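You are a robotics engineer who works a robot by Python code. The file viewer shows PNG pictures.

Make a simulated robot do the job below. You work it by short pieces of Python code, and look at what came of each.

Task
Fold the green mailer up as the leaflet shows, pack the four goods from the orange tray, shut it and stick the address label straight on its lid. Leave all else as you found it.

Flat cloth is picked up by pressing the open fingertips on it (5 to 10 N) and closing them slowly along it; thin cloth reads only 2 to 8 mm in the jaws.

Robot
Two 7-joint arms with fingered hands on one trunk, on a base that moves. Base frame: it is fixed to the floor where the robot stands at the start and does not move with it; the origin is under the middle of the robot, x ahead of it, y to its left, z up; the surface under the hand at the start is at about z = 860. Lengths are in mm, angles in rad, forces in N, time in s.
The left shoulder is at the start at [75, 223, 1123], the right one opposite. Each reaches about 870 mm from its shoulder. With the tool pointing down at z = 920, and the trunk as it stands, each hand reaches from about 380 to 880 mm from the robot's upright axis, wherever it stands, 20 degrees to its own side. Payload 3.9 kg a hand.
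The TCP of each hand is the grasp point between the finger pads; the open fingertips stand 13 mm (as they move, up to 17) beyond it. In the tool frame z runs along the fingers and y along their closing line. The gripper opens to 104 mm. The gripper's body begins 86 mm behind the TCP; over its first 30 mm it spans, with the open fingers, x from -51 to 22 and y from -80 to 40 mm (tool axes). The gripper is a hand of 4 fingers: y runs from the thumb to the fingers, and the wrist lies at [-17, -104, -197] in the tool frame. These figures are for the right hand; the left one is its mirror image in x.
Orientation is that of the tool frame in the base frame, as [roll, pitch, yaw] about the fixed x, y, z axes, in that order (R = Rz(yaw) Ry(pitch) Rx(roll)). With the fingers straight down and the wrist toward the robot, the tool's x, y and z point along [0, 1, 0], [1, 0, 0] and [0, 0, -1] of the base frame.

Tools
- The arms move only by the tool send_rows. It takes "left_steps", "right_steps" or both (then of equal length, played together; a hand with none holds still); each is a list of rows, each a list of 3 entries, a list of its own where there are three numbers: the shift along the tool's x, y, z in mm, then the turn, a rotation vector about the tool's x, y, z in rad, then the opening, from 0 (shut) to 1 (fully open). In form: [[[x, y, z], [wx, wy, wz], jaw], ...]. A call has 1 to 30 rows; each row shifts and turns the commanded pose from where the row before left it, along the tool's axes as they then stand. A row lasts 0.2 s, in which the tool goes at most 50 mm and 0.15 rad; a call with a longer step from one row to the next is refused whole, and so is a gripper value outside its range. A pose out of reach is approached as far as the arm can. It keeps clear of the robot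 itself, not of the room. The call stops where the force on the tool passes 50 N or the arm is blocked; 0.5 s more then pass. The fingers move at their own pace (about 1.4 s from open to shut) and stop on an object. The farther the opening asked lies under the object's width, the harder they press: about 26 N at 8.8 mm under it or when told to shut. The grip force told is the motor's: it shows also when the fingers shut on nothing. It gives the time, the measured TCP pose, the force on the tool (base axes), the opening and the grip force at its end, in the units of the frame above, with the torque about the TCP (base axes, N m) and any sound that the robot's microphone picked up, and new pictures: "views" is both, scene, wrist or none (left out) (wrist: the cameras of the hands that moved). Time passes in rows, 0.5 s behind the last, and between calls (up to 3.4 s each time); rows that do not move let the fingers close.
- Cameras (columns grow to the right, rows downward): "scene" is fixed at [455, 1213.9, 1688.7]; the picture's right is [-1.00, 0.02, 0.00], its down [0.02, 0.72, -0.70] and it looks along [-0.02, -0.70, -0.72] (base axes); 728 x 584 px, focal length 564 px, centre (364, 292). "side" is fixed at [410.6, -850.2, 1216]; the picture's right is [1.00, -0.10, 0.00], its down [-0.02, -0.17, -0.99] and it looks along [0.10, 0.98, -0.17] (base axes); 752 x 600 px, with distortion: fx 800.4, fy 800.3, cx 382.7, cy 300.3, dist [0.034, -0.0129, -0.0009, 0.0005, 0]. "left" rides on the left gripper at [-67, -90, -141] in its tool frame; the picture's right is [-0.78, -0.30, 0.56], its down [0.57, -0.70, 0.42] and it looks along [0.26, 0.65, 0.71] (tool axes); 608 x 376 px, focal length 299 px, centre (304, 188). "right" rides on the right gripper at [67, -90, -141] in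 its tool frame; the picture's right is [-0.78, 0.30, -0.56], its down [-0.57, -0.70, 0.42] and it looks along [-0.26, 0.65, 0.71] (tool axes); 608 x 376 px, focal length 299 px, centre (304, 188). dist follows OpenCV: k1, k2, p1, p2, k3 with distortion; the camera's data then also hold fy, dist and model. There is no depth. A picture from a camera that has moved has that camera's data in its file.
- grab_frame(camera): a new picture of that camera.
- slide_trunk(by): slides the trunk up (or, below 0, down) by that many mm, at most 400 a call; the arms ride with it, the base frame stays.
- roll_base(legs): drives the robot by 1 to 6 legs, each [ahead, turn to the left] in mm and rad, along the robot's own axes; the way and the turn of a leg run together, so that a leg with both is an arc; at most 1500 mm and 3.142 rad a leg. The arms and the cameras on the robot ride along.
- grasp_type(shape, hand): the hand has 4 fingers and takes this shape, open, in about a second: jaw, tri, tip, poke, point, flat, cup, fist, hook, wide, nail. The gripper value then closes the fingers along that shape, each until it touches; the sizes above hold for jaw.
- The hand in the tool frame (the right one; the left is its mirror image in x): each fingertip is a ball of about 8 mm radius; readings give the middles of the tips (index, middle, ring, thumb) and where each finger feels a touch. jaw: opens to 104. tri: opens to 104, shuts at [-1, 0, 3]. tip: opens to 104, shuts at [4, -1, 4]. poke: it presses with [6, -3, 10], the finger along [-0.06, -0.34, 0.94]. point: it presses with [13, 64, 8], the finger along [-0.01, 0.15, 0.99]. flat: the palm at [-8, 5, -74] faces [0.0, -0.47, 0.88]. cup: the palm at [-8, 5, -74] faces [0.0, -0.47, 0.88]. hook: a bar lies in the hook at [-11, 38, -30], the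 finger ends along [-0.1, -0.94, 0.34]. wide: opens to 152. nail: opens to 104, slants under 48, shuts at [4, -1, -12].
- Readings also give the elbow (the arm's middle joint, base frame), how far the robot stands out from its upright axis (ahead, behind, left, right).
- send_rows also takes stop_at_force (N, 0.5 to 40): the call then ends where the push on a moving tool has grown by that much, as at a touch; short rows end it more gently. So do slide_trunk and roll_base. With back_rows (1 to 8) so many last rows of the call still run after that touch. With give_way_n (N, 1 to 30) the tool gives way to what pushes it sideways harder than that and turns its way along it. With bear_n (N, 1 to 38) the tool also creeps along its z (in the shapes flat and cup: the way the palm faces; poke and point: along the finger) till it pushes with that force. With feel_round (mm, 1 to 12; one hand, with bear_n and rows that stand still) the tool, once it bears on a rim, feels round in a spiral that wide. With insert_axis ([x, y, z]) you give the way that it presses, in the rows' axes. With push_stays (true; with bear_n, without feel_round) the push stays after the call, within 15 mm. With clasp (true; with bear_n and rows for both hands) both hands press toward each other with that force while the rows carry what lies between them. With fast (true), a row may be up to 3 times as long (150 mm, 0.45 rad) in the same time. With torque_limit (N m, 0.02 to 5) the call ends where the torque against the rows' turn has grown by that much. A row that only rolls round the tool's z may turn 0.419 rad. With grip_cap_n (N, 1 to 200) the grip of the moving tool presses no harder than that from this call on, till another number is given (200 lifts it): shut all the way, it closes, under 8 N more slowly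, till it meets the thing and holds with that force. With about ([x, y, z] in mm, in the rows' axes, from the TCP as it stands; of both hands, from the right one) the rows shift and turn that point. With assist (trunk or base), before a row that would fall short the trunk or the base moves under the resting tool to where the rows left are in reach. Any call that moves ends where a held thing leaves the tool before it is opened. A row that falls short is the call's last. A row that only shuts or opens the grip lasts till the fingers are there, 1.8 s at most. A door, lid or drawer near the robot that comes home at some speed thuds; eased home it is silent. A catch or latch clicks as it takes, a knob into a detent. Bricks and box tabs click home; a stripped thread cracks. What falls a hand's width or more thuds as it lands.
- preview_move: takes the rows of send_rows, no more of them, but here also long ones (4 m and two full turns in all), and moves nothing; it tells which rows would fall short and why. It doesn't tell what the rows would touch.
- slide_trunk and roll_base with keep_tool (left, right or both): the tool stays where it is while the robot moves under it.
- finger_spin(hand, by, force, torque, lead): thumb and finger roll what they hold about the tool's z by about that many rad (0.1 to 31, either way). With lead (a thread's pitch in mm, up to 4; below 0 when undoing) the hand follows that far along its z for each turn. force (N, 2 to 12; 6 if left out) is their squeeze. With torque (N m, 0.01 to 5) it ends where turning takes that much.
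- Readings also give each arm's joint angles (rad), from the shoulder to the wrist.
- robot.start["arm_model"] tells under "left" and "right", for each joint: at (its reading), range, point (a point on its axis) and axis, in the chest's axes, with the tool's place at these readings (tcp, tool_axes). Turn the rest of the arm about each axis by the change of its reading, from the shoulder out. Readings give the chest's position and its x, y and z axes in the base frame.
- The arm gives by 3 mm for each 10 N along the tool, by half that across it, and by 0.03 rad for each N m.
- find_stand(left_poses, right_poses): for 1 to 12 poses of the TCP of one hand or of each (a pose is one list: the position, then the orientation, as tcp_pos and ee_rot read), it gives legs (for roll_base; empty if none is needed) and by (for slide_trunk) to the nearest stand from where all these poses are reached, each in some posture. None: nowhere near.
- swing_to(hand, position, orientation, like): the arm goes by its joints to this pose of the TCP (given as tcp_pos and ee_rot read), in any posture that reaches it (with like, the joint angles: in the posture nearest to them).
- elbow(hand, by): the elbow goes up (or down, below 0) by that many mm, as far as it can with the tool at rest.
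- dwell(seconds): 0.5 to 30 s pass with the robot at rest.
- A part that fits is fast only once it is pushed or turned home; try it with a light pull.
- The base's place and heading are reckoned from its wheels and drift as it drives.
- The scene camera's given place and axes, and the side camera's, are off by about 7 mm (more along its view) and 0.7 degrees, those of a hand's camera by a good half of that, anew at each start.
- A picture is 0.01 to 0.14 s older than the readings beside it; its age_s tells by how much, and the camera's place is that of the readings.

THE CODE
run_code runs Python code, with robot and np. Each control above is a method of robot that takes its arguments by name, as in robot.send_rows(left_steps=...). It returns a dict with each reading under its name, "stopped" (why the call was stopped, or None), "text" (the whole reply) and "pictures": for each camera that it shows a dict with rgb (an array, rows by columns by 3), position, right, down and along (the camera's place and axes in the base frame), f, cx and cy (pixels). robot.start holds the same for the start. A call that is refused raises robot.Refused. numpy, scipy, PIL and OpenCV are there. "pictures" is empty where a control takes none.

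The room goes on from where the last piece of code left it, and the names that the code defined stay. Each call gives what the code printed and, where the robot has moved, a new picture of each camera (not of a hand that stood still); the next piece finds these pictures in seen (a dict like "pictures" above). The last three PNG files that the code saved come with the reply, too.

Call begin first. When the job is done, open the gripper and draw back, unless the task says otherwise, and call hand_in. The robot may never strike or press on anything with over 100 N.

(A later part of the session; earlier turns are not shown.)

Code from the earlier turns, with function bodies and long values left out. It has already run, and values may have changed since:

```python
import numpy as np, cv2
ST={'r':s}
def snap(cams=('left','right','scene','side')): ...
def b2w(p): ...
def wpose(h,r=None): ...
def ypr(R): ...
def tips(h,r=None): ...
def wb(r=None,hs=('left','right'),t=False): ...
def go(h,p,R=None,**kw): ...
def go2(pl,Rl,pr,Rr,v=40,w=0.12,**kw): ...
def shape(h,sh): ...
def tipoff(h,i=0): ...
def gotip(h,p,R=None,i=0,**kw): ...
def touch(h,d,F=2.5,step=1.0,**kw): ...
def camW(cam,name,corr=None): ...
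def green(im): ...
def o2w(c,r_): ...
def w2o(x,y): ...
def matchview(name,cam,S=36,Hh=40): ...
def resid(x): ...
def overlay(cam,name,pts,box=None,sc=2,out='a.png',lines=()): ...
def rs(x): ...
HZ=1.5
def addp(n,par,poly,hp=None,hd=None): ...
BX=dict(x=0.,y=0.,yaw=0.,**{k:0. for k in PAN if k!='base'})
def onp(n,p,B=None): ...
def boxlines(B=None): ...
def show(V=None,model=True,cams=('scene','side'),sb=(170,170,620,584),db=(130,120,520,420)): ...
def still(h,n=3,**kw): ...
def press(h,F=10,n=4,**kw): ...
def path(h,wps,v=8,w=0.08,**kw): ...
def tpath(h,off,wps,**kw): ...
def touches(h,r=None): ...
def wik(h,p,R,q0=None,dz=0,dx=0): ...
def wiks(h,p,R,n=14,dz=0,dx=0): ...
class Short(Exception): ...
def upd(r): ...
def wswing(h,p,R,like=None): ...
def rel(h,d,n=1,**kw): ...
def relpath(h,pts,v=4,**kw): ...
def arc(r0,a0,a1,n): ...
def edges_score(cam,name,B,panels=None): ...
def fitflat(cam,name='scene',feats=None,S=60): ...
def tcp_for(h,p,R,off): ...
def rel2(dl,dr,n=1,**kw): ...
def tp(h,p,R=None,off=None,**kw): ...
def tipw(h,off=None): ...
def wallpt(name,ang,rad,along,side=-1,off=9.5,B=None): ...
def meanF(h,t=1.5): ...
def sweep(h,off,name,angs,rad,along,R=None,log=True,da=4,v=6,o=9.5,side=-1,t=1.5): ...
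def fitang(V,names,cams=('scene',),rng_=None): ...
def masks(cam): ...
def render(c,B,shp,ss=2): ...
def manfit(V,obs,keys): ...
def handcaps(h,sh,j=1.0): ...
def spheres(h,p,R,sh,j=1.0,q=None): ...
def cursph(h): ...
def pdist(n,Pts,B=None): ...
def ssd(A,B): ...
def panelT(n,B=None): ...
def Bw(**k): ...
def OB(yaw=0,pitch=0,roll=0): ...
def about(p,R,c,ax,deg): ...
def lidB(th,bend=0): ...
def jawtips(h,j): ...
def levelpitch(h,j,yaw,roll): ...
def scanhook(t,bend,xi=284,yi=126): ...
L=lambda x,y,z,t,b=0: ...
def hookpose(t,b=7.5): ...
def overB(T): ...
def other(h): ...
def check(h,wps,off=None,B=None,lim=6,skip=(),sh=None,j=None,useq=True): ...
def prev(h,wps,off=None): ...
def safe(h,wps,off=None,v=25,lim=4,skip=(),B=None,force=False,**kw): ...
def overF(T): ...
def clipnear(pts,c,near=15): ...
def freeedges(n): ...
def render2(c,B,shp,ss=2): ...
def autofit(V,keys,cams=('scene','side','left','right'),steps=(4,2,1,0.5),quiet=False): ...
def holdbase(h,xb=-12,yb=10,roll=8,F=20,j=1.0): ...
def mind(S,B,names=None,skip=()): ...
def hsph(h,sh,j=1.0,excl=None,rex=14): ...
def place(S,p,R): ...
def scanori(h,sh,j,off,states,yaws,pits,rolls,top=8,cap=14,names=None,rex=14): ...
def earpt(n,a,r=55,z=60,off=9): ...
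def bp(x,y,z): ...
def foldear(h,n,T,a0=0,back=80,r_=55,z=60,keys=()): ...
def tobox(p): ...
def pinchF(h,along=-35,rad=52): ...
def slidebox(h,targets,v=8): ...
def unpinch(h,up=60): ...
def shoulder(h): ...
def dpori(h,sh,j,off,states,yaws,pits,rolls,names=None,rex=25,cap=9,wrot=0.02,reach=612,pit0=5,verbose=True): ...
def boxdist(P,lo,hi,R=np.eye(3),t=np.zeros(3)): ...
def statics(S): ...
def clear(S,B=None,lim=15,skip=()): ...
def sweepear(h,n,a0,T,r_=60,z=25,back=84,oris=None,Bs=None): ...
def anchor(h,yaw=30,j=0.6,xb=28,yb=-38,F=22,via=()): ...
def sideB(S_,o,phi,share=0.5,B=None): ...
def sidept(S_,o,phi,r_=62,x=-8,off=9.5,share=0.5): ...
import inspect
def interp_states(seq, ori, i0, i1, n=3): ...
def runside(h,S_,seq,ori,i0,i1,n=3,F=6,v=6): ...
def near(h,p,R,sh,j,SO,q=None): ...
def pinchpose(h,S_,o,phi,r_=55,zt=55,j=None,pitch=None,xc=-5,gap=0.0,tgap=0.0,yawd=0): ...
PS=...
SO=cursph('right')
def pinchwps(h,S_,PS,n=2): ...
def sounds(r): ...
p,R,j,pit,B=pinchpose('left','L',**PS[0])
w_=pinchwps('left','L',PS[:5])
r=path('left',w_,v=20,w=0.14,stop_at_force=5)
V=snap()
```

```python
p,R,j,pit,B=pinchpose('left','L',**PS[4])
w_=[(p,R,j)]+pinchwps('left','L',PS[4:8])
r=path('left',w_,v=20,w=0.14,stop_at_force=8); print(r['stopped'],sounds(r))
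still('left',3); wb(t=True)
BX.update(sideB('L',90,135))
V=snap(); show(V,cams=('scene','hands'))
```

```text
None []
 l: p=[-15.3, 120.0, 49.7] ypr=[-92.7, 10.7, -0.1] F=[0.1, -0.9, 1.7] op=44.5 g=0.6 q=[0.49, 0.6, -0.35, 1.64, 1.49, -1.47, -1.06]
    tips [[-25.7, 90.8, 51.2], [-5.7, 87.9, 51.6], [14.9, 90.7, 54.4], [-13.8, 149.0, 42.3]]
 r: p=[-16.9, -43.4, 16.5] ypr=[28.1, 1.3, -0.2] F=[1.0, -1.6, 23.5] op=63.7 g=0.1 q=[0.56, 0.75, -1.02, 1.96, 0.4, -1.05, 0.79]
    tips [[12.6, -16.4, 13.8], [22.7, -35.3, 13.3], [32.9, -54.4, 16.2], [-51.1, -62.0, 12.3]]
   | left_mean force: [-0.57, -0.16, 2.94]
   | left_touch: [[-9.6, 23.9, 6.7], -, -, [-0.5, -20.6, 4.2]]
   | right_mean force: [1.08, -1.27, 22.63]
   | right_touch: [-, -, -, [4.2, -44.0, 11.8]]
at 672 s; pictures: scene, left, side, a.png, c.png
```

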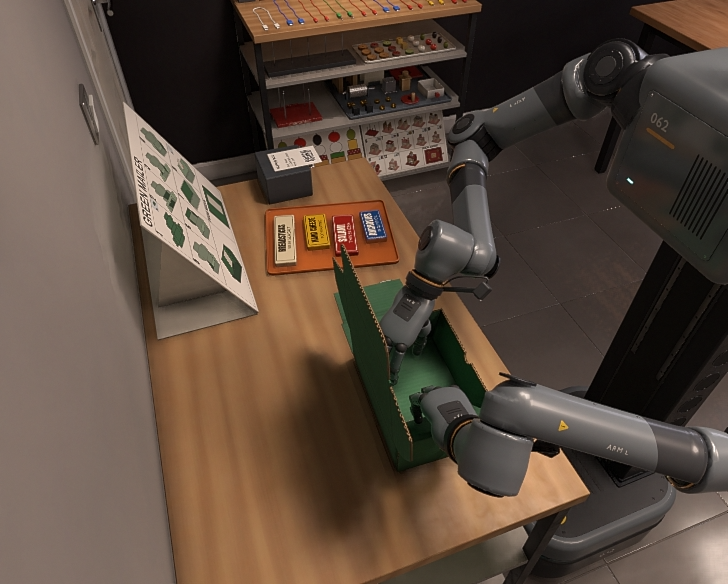

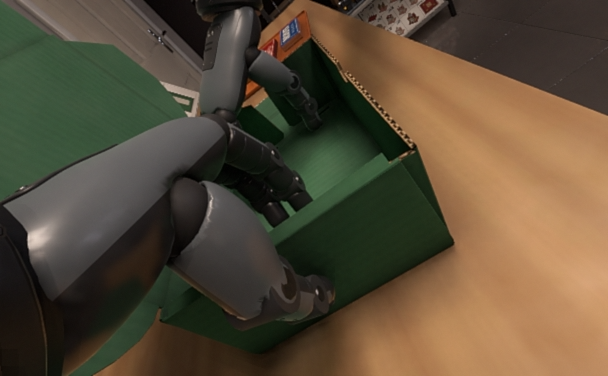

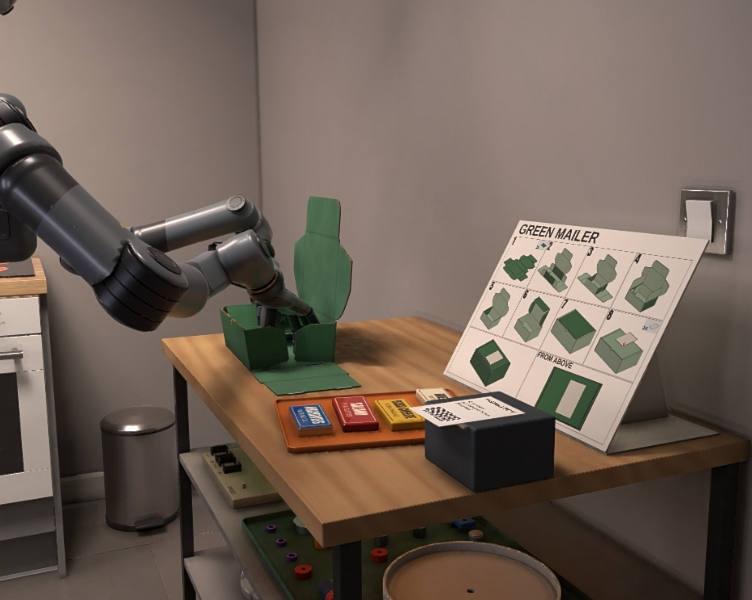

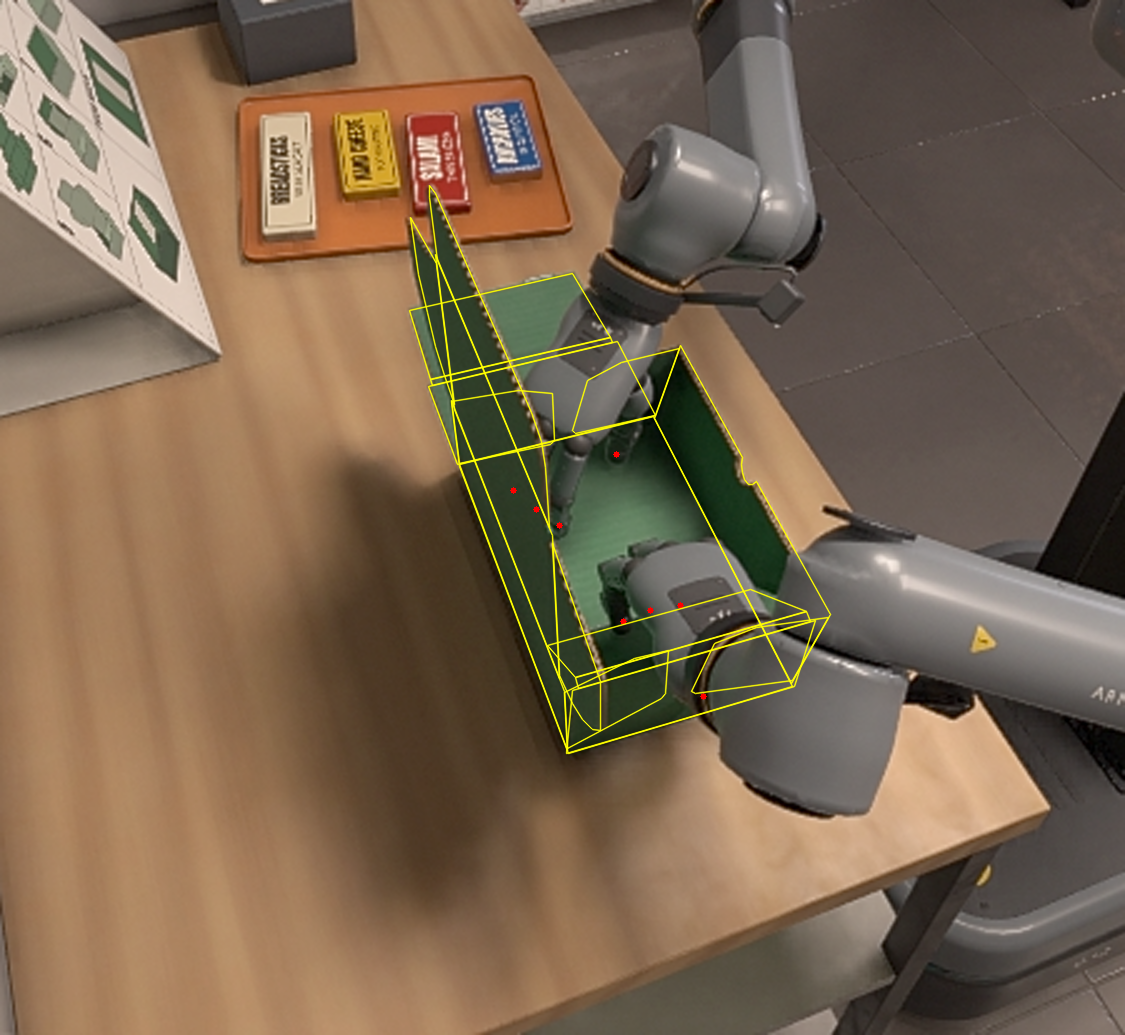

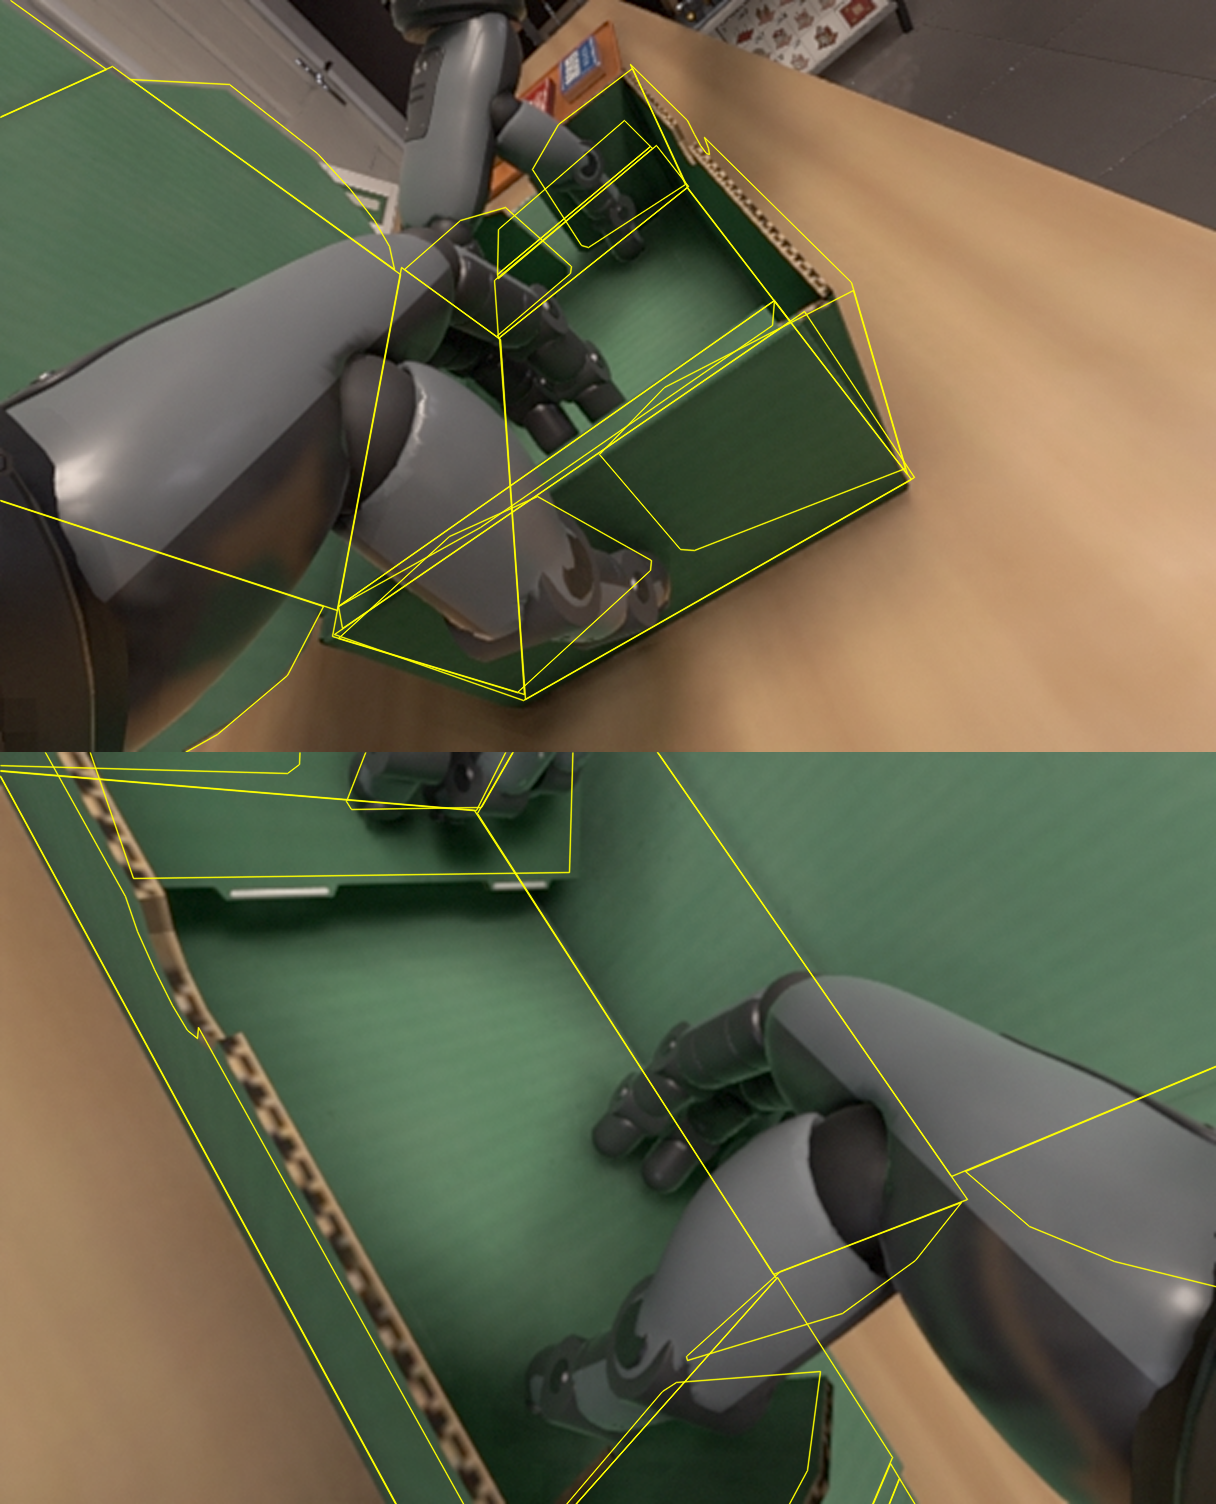

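```python
w_=pinchwps('left','L',PS[7:10])
r=path('left',w_,v=20,w=0.14,stop_at_force=10); print(r['stopped'],sounds(r))
still('left',3); wb(t=True)
BX.update(sideB('L',90,165)); BX['F']=85
V=snap(); show(V,cams=('hands',))
```

```text
None []
 l: p=[-13.5, 131.1, 38.4] ypr=[-92.7, 1.9, 0.2] F=[-1.8, -0.7, 6.2] op=27.2 g=8.9 q=[0.52, 0.62, -0.44, 1.66, 1.38, -1.47, -1.0]
    tips [[-23.7, 109.6, 36.0], [-3.5, 109.9, 36.0], [16.4, 108.0, 39.6], [-12.8, 148.7, 35.7]]
 r: p=[-17.8, -43.8, 15.7] ypr=[28.1, 1.4, -0.2] F=[1.1, -1.1, 21.1] op=62.1 g=0.0 q=[0.56, 0.75, -1.02, 1.96, 0.4, -1.05, 0.79]
    tips [[11.7, -16.9, 13.1], [21.8, -35.7, 12.6], [32.0, -54.9, 15.5], [-52.0, -62.4, 11.4]]
   | left_mean force: [-1.67, -1.24, 7.25]
   | left_touch: [[-9.2, 14.5, 4.7], [11.2, 14.8, 5.4], -, [0.2, -10.8, 1.5]]
   | right_mean force: [1.69, -0.77, 21.87]
   | right_touch: [-, -, -, [4.9, -44.8, 11.3]]
at 675 s; pictures: scene, left, side, c.png
```

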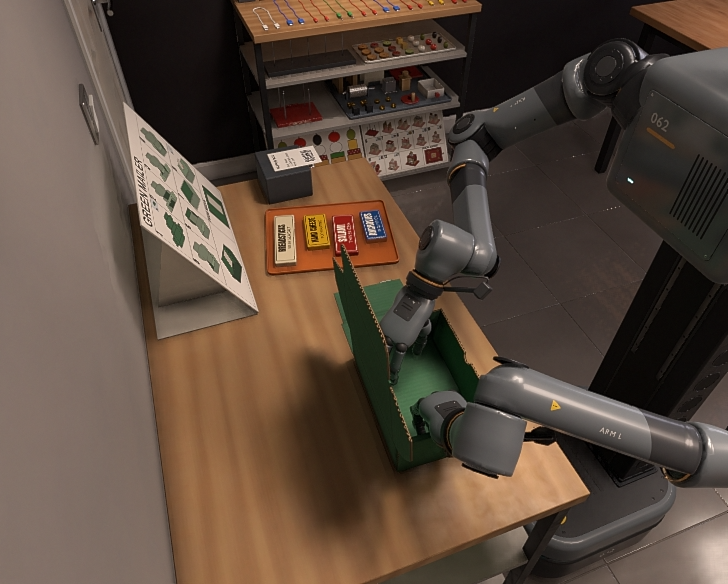

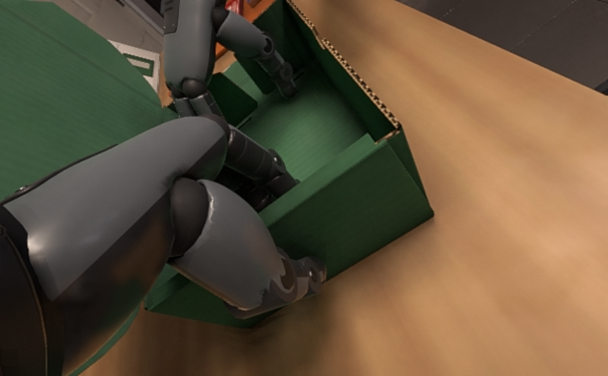

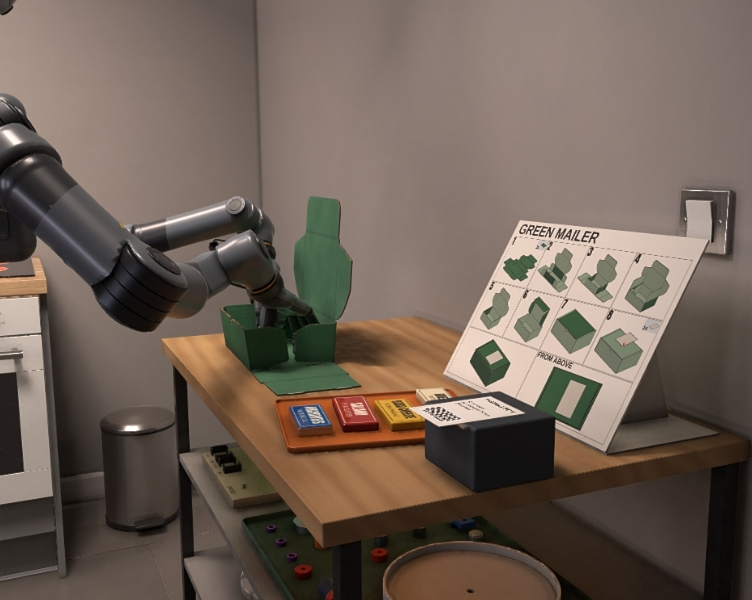

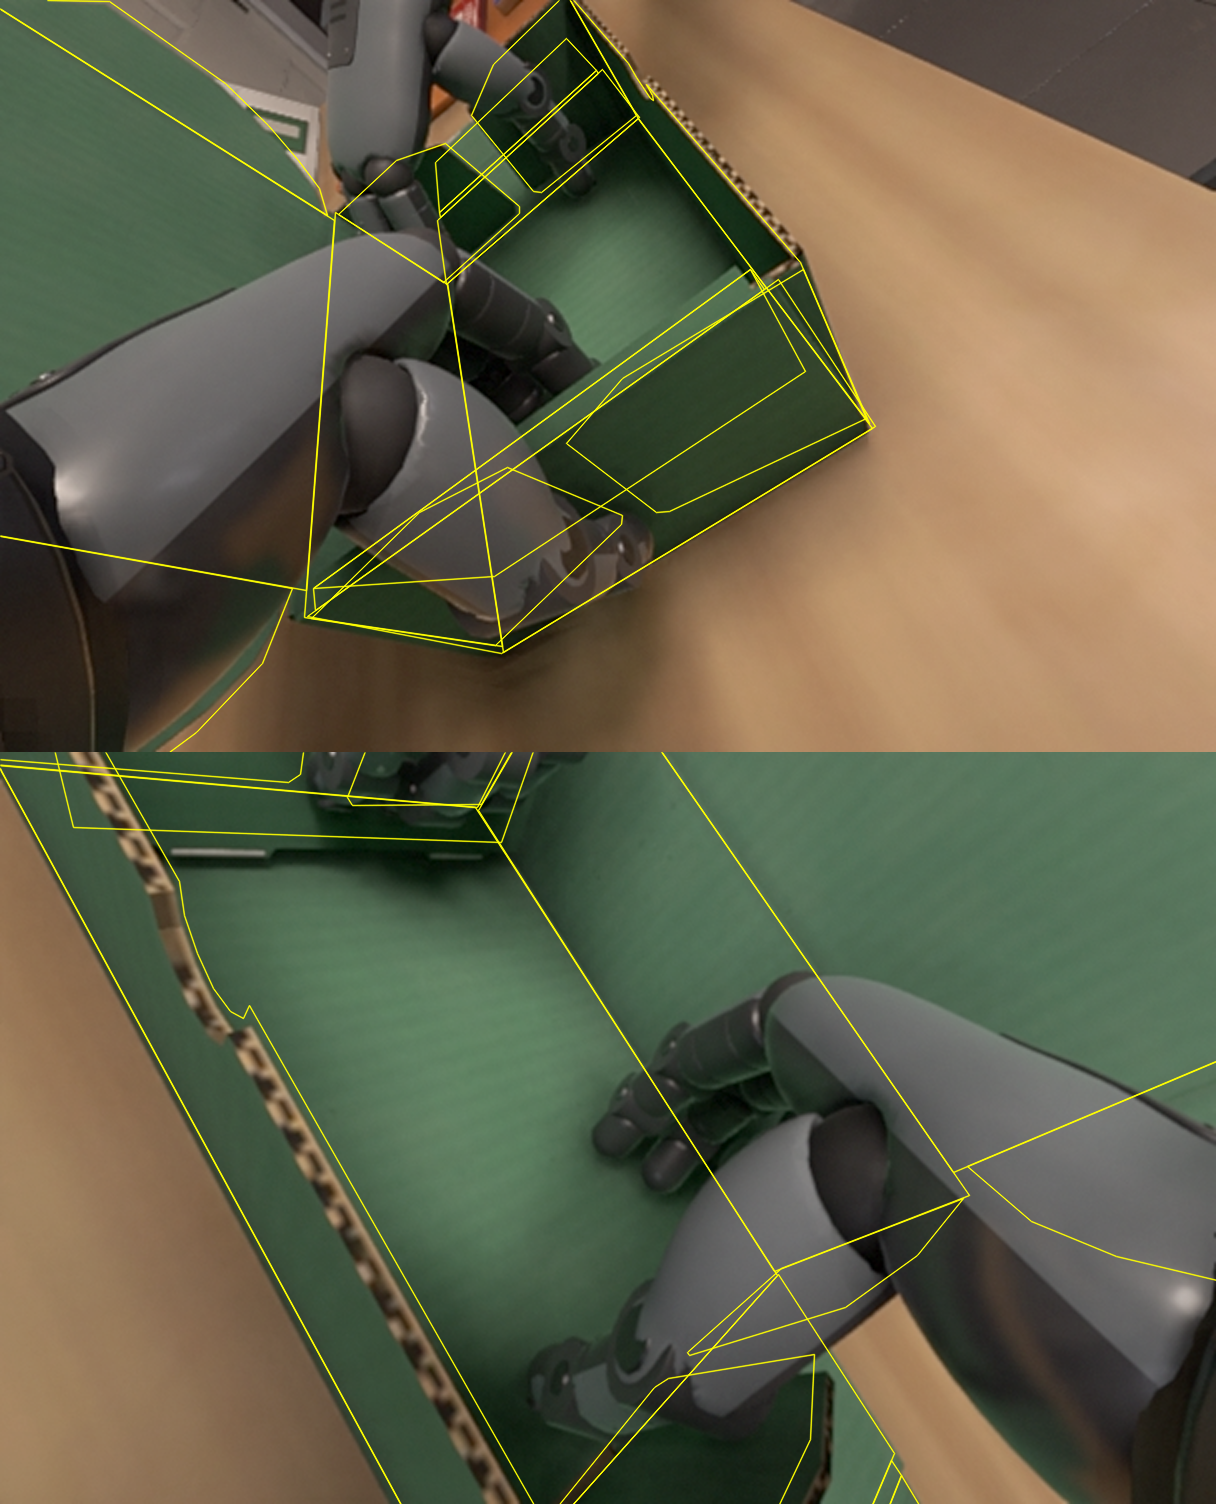

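```python
p,R=wpose('left')
ey=OB(0,0,0)@np.array([1,0,0])  # tool x at yaw 0 = box +Y
print(ey)
R1=OB(-90,0,0)
w_=[(p+ey*1.5+[0,0,0.3],R1,0.19),(p+ey*3.2+[0,0,0.5],R1,0.15),(p+ey*5+[0,0,0.5],R1,0.11),(p+ey*6+[0,0,0.5],R1,0.07)]
r=path('left',w_,v=20,w=0.14,stop_at_force=15); print(r['stopped'],sounds(r))
r=still('left',3); print(sounds(r)); wb(t=True)
V=snap(); BX.update(sideB('L',90,178)); BX['F']=84; show(V,cams=('hands',))
```

```text
[0.0466706  0.99891033 0.        ]
None []
[]
 l: p=[-12.8, 135.4, 37.2] ypr=[-92.7, 0.0, -0.3] F=[-0.6, -4.2, 4.4] op=22.5 g=26.0 q=[0.53, 0.63, -0.45, 1.66, 1.36, -1.48, -0.99]
    tips [[-21.5, 118.3, 35.3], [-2.5, 116.0, 34.8], [17.0, 114.3, 36.7], [-11.2, 148.3, 35.9]]
 r: p=[-17.3, -43.9, 15.8] ypr=[28.0, 1.4, -0.2] F=[1.2, -0.2, 21.8] op=62.1 g=0.0 q=[0.56, 0.75, -1.02, 1.96, 0.4, -1.05, 0.79]
    tips [[12.2, -17.0, 13.2], [22.4, -35.9, 12.7], [32.5, -55.0, 15.6], [-51.5, -62.4, 11.5]]
   | left_mean force: [0.15, -4.19, 3.56]
   | left_touch: [[-8.4, 14.5, 4.0], [11.4, 13.9, 3.7], [31.5, 13.2, 0.8], [0.9, -6.9, 1.7]]
   | right_mean force: [1.12, -0.25, 21.73]
   | right_touch: [-, -, -, [3.5, -44.2, 11.5]]
at 677 s; pictures: scene, left, side, c.png
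```

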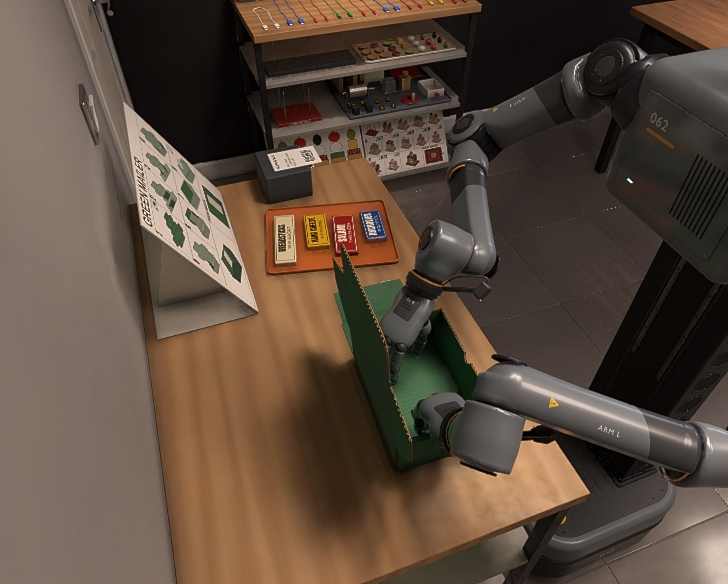

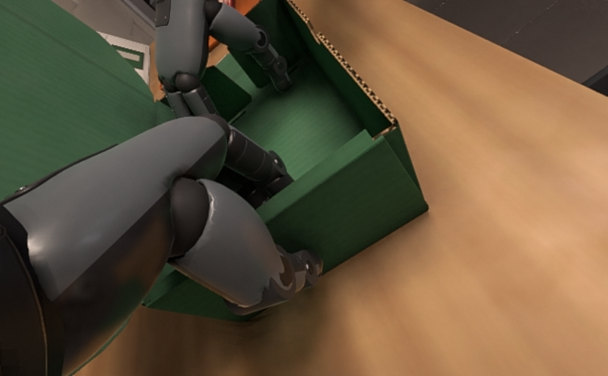

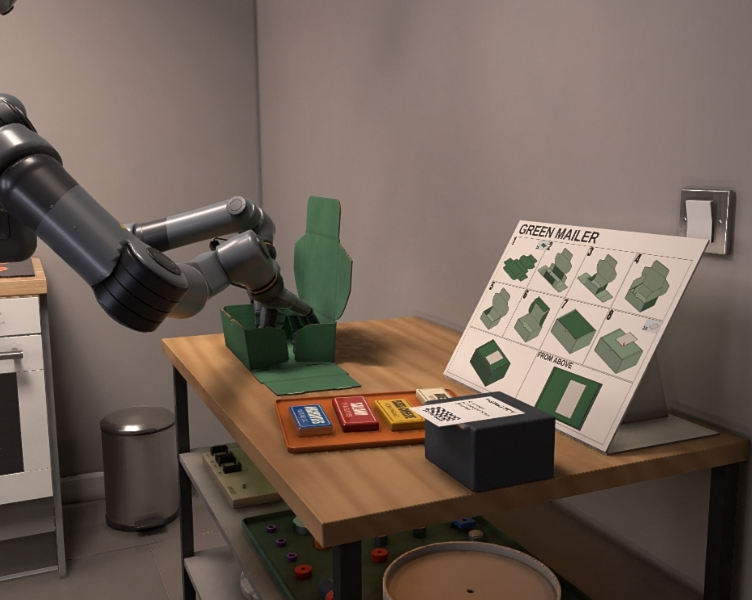

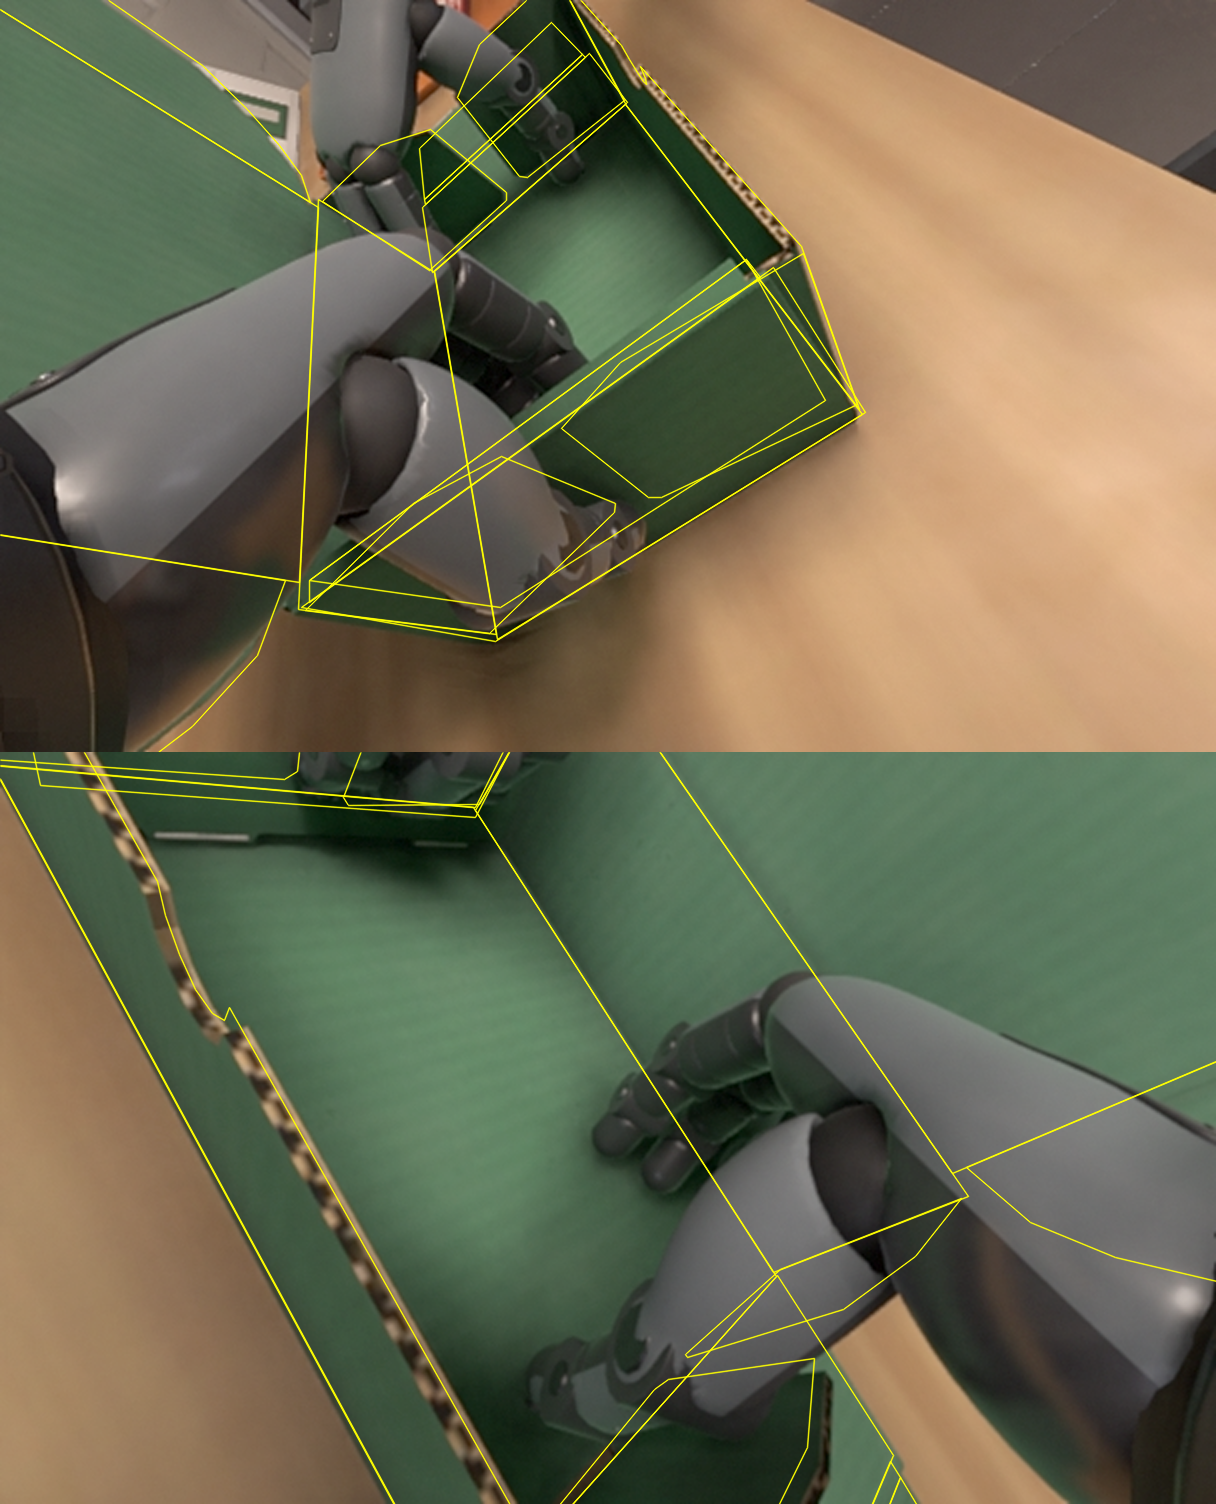

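```python
from PIL import Image
def zoom(V,cam,box,s,fn,gam=0.6):
    im=V[cam]['rgb'] if isinstance(V[cam],dict) else V[cam]
    x0,y0,x1,y1=box
    a=(255*(im[y0:y1,x0:x1]/255.)**gam).astype(np.uint8)
    Image.fromarray(a).resize(((x1-x0)*s,(y1-y0)*s),Image.LANCZOS).save(fn)
zoom(V,'left',(280,80,450,240),6,'a.png')
zoom(V,'right',(40,0,300,80),5,'b.png',0.5)
zoom(V,'scene',(380,380,520,490),8,'c.png')
print(ST['r']['text'])
```

```text
t: 676.7
left_tcp_pos: [332.6, 773.8, 897.2]
left_ee_rot: [3.141, 0.005, 0.271]
left_contact_force: [0.8, -4.2, 4.4]
left_mean force: [0.15, -4.19, 3.56]
left_wrist_torque: [-0.06, -0.01, 0.01]
left_opening: 22.5
left_grip_force: 26.0
left_shape: jaw
left_fingertips: [[-7.8, 17.5, 1.9], [11.3, 18.9, 2.4], [30.8, 19.7, 0.4], [1.0, -12.9, 1.3]]
left_touch: [[-8.4, 14.5, 4.0], [11.4, 13.9, 3.7], [31.5, 13.2, 0.8], [0.9, -6.9, 1.7]]
left_joint angles: [0.527, 0.628, -0.449, 1.662, 1.363, -1.485, -0.988]
left_elbow: [-30.1, 896.1, 1057.6]
right_tcp_pos: [384.5, 602.1, 875.8]
right_ee_rot: [3.117, 0.003, 2.377]
right_contact_force: [1.2, 0.2, 21.8]
right_mean force: [1.12, -0.25, 21.73]
right_still pressing with: 22
right_wrist_torque: [-0.64, 0.72, 0.07]
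right_opening: 62.1
right_grip_force: 0.0
right_shape: jaw
right_fingertips: [[9.9, 38.6, 3.5], [-11.5, 38.7, 4.1], [-33.2, 38.7, 1.3], [-0.3, -39.0, 3.3]]
right_touch: [-, -, -, [3.5, -44.2, 11.5]]
right_joint angles: [0.557, 0.752, -1.016, 1.958, 0.398, -1.051, 0.794]
right_elbow: [211.2, 185.1, 1066.6]
left joints allow a turn about the tool's z of: [2.443, -2.967]
trunk travel left (down, up): [-697.0, 243.0]
robot x, y, heading: [-142.8, 471.8, 0.327]
stands out: [615.0, 235.0, 446.0, 459.0]
chest position: [-141.1, 469.5, 1244.6]
chest axes: [[0.9463, 0.3233, 0.0025], [-0.3233, 0.9463, 0.0006], [-0.0021, -0.0014, 1.0]]
at 677 s; pictures: a.png, b.png, c.png
```

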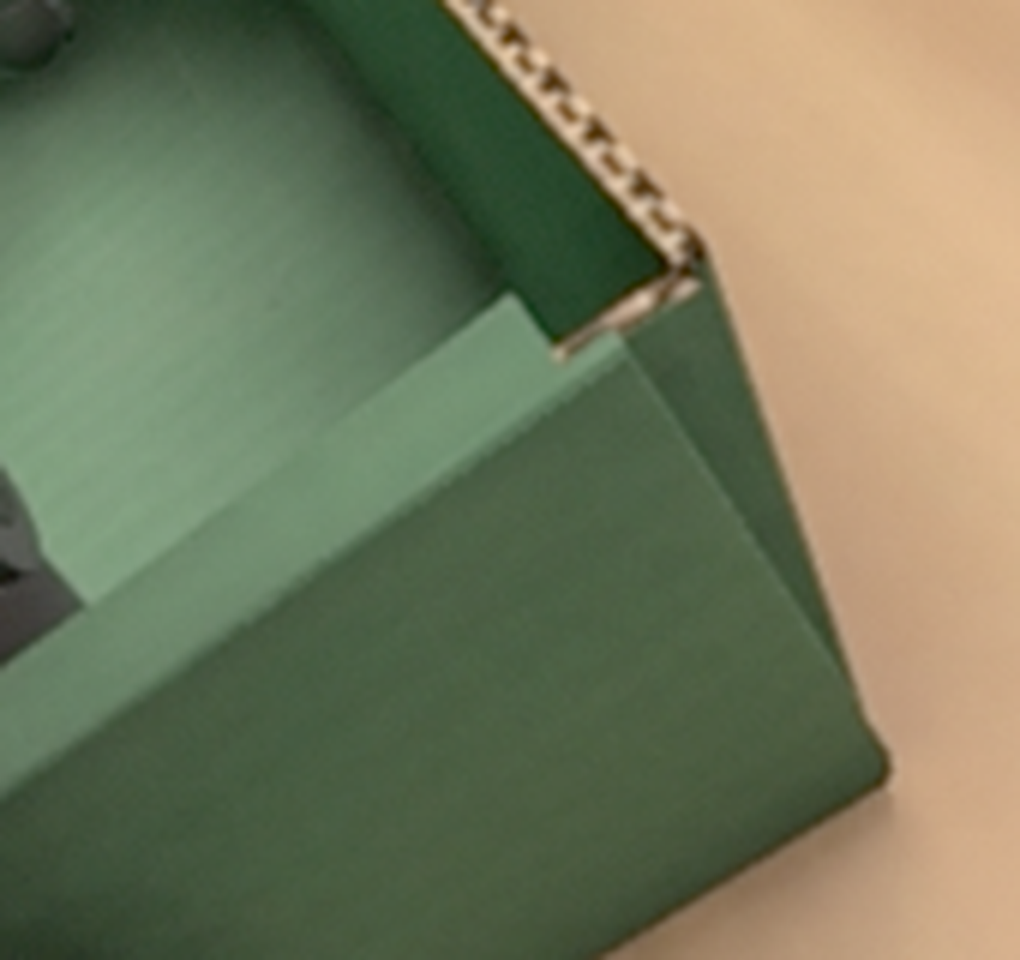

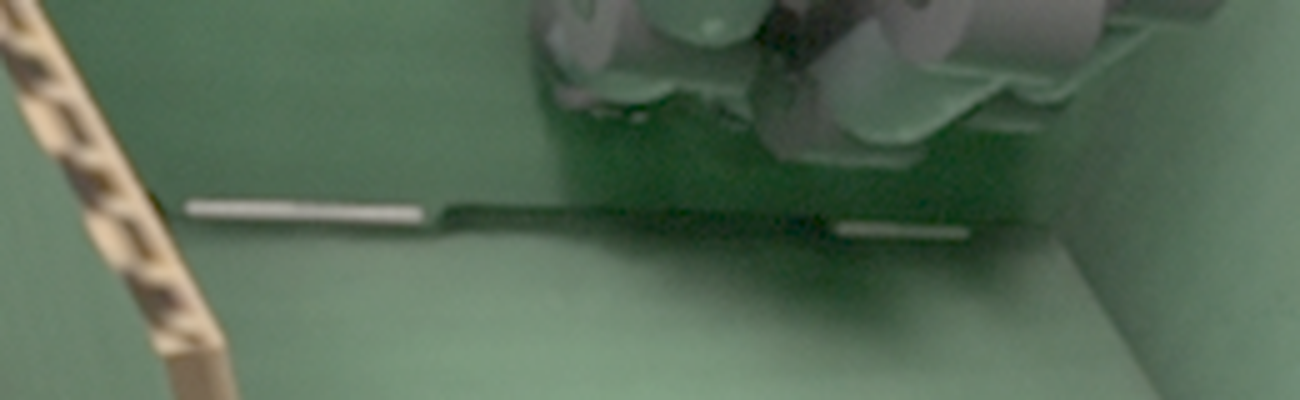

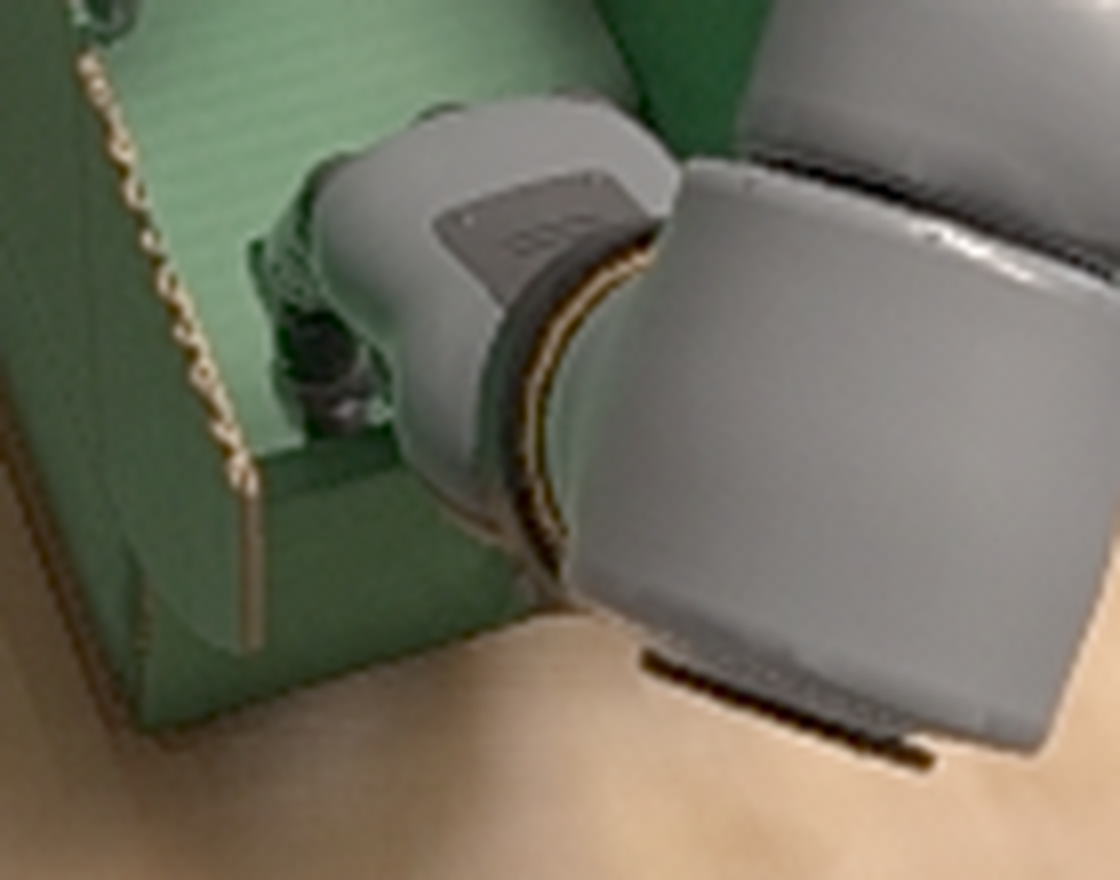

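```python
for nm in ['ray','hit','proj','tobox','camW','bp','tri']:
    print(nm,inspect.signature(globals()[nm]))
print(type(V['left']), V['left'].keys() if isinstance(V['left'],dict) else '')
def rayW(c,u,v):
    d=np.array(c['along'])+np.array(c['right'])*(u-c['cx'])/c['f']+np.array(c['down'])*(v-c['cy'])/c['f']
    return np.array(c['position']),d/np.linalg.norm(d)
cl=V['left']; print(cl['position'], wpose('left')[0])
```

```text
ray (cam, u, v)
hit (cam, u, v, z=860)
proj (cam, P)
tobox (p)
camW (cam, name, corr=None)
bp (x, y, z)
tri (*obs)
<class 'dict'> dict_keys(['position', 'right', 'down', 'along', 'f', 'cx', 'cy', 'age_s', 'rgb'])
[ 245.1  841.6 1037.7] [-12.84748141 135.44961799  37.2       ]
at 677 s; pictures: none, as the robot has not moved
```

```python
cl=camW(V['left'],'left'); cr=camW(V['right'],'right')
print(cl['position'],cr['position'])
def boxray(c,u,v):
    o,d=rayW(c,u,v); a=np.array(tobox(o)); b=np.array(tobox(o+d*100)); return a,(b-a)/100
def boxhit(c,u,v,ax,val):
    a,d=boxray(c,u,v); return a+d*(val-a[ax])/d[ax]
for nm,(u,v) in dict(tabF=(101,42.6),tabB=(220.4,46.4),edge=(160,42),).items():
    print(nm,[np.round(boxhit(cr,u,v,2,z),1) for z in (3,4.5,6)])
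for nm,(u,v) in dict(strip_in=(365.3,128.8),strip_in2=(294,181),outer_top=(383.7,135.8),outer_top2=(300,198),eartop=(393,126),corner=(397,121),bottom=(428,208)).items():
    print(nm,[np.round(boxhit(cl,u,v,1,y),1) for y in (111,113,117,120.5)])
```

```text
[-75.28305802 233.75234167 182.21958215] [-131.53773827  -31.48321772  156.14607288]
tabF [array([-39. ,  95.5,   3. ]), array([-39.8,  94. ,   4.5]), array([-40.5,  92.5,   6. ])]
tabB [array([45.8, 95.3,  3. ]), array([44.2, 93.7,  4.5]), array([42.6, 92.2,  6. ])]
edge [array([-2.2, 97.6,  3. ]), array([-3.3, 96. ,  4.5]), array([-4.4, 94.5,  6. ])]
strip_in [array([-72.5, 111. ,  83.2]), array([-72.5, 113. ,  85.2]), array([-72.4, 117. ,  89.2]), array([-72.4, 120.5,  92.8])]
strip_in2 [array([-31.4, 111. ,  83.5]), array([-32.3, 113. ,  85.5]), array([-33.9, 117. ,  89.6]), array([-35.3, 120.5,  93.1])]
outer_top [array([-77.5, 111. ,  72.1]), array([-77.3, 113. ,  74.3]), array([-77.1, 117. ,  78.8]), array([-76.8, 120.5,  82.8])]
outer_top2 [array([-26. , 111. ,  70.8]), array([-26.9, 113. ,  73.1]), array([-28.8, 117. ,  77.7]), array([-30.4, 120.5,  81.7])]
eartop [array([-83.2, 111. ,  73.8]), array([-83., 113.,  76.]), array([-82.5, 117. ,  80.5]), array([-82.1, 120.5,  84.4])]
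corner [array([-85.8, 111. ,  75. ]), array([-85.5, 113. ,  77.2]), array([-84.9, 117. ,  81.6]), array([-84.4, 120.5,  85.4])]
bottom [array([-76. , 111. , -14.1]), array([-75.9, 113. , -10.1]), array([-75.7, 117. ,  -2. ]), array([-75.5, 120.5,   5. ])]
at 677 s; pictures: none, as the robot has not moved
```

```python
p,R=wpose('left')
th=np.array([1.0,-12.9,1.3])
T0=p+R@th
w_=[]
for k,pit in enumerate((1.5,3,4.5,6)):
    R1=OB(-90,pit,0)
    w_.append((T0+np.array([0,0,0.3*(k+1)])-R1@th,R1,0.0))
r=path('left',w_,v=20,w=0.14,stop_at_force=15); print(r['stopped'],sounds(r))
r=still('left',3); print(sounds(r)); wb(t=True)
V=snap(); zoom(V,'right',(40,0,300,80),5,'b.png',0.5)
```

```text
None []
[]
 l: p=[-12.6, 136.2, 35.6] ypr=[-93.0, 5.6, -0.1] F=[-1.5, -4.6, 0.5] op=21.0 g=26.6 q=[0.5, 0.62, -0.39, 1.63, 1.44, -1.47, -1.06]
    tips [[-21.2, 117.4, 33.7], [-2.3, 116.6, 35.0], [17.1, 115.0, 37.1], [-11.6, 148.0, 33.3]]
 r: p=[-17.1, -43.4, 17.7] ypr=[27.8, 1.5, -0.1] F=[2.1, -0.5, 21.3] op=63.5 g=0.1 q=[0.56, 0.75, -1.02, 1.96, 0.4, -1.05, 0.79]
    tips [[12.4, -16.6, 15.2], [22.5, -35.4, 14.6], [32.6, -54.7, 17.5], [-51.4, -61.8, 13.4]]
   | left_mean force: [0.26, -4.24, 0.61]
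   | left_touch: [[-7.6, 14.4, 3.8], [10.6, 14.7, 4.5], [31.0, 13.2, 0.1], [-0.5, -6.0, 1.2]]
   | right_mean force: [1.56, 0.39, 21.77]
   | right_touch: [-, -, -, [3.5, -45.3, 12.6]]
at 679 s; pictures: scene, left, side, b.png
```

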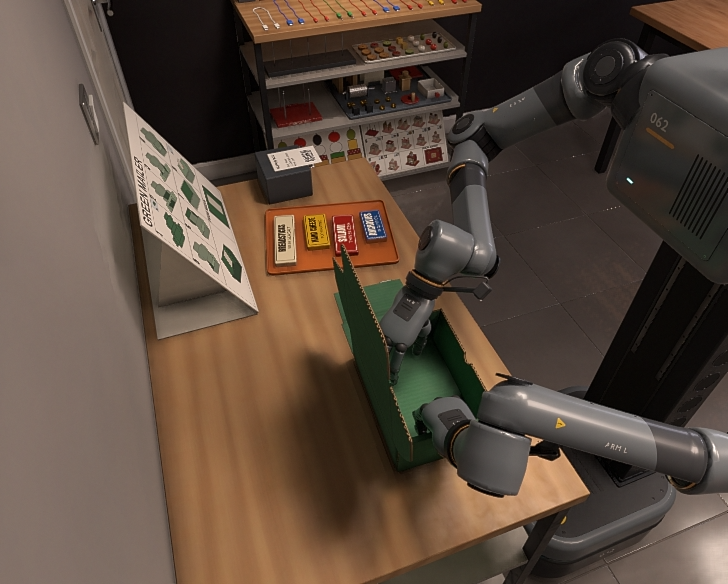

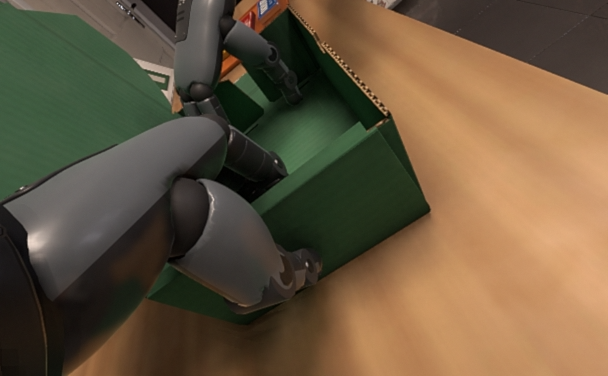

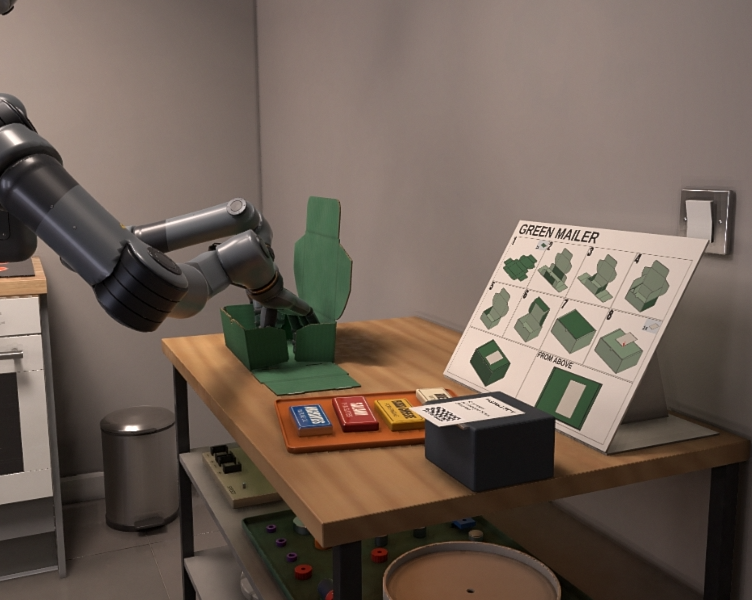

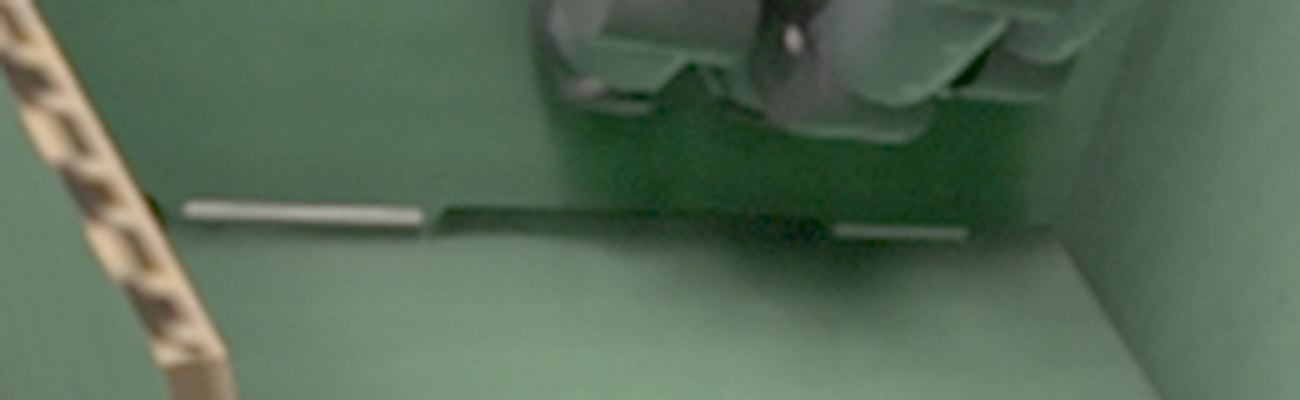

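```python
Bq=sideB('L',90,172)
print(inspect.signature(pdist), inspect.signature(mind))
for z in (35,28,22,17):
    row=[]
    for pit in (-15,-8,0,8,16,24):
        R1=OB(-90,pit,0); p=bp(-5,113,z)
        S=np.array(spheres('left',p,R1,'jaw',0.16))
        tl=(S[:,:3]-p)@R1
        S2=S[tl[:,2]<-18]
        c=clear(S2,Bq,lim=12,skip=('eFL','eBL'))
        row.append((pit,{k:v[0] for k,v in c.items()}))
    print(z,row)
```

```text
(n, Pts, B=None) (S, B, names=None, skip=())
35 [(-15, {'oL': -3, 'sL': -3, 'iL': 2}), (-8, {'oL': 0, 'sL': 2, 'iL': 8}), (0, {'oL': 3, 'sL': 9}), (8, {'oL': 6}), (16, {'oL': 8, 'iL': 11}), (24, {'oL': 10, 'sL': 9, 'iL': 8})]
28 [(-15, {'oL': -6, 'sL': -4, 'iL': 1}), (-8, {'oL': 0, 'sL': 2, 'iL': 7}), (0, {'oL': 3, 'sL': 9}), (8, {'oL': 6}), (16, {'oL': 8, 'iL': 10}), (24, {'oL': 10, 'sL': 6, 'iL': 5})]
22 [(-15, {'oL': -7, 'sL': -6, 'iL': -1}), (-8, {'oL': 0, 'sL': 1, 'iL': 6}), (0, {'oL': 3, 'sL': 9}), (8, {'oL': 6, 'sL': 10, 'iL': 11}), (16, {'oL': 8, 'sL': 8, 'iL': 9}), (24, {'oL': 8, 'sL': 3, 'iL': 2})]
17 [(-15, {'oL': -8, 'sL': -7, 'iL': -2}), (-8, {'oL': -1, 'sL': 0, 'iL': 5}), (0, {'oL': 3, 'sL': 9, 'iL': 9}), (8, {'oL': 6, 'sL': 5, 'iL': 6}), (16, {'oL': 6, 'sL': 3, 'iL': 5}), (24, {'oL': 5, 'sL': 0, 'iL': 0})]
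at 679 s; pictures: none, as the robot has not moved
```

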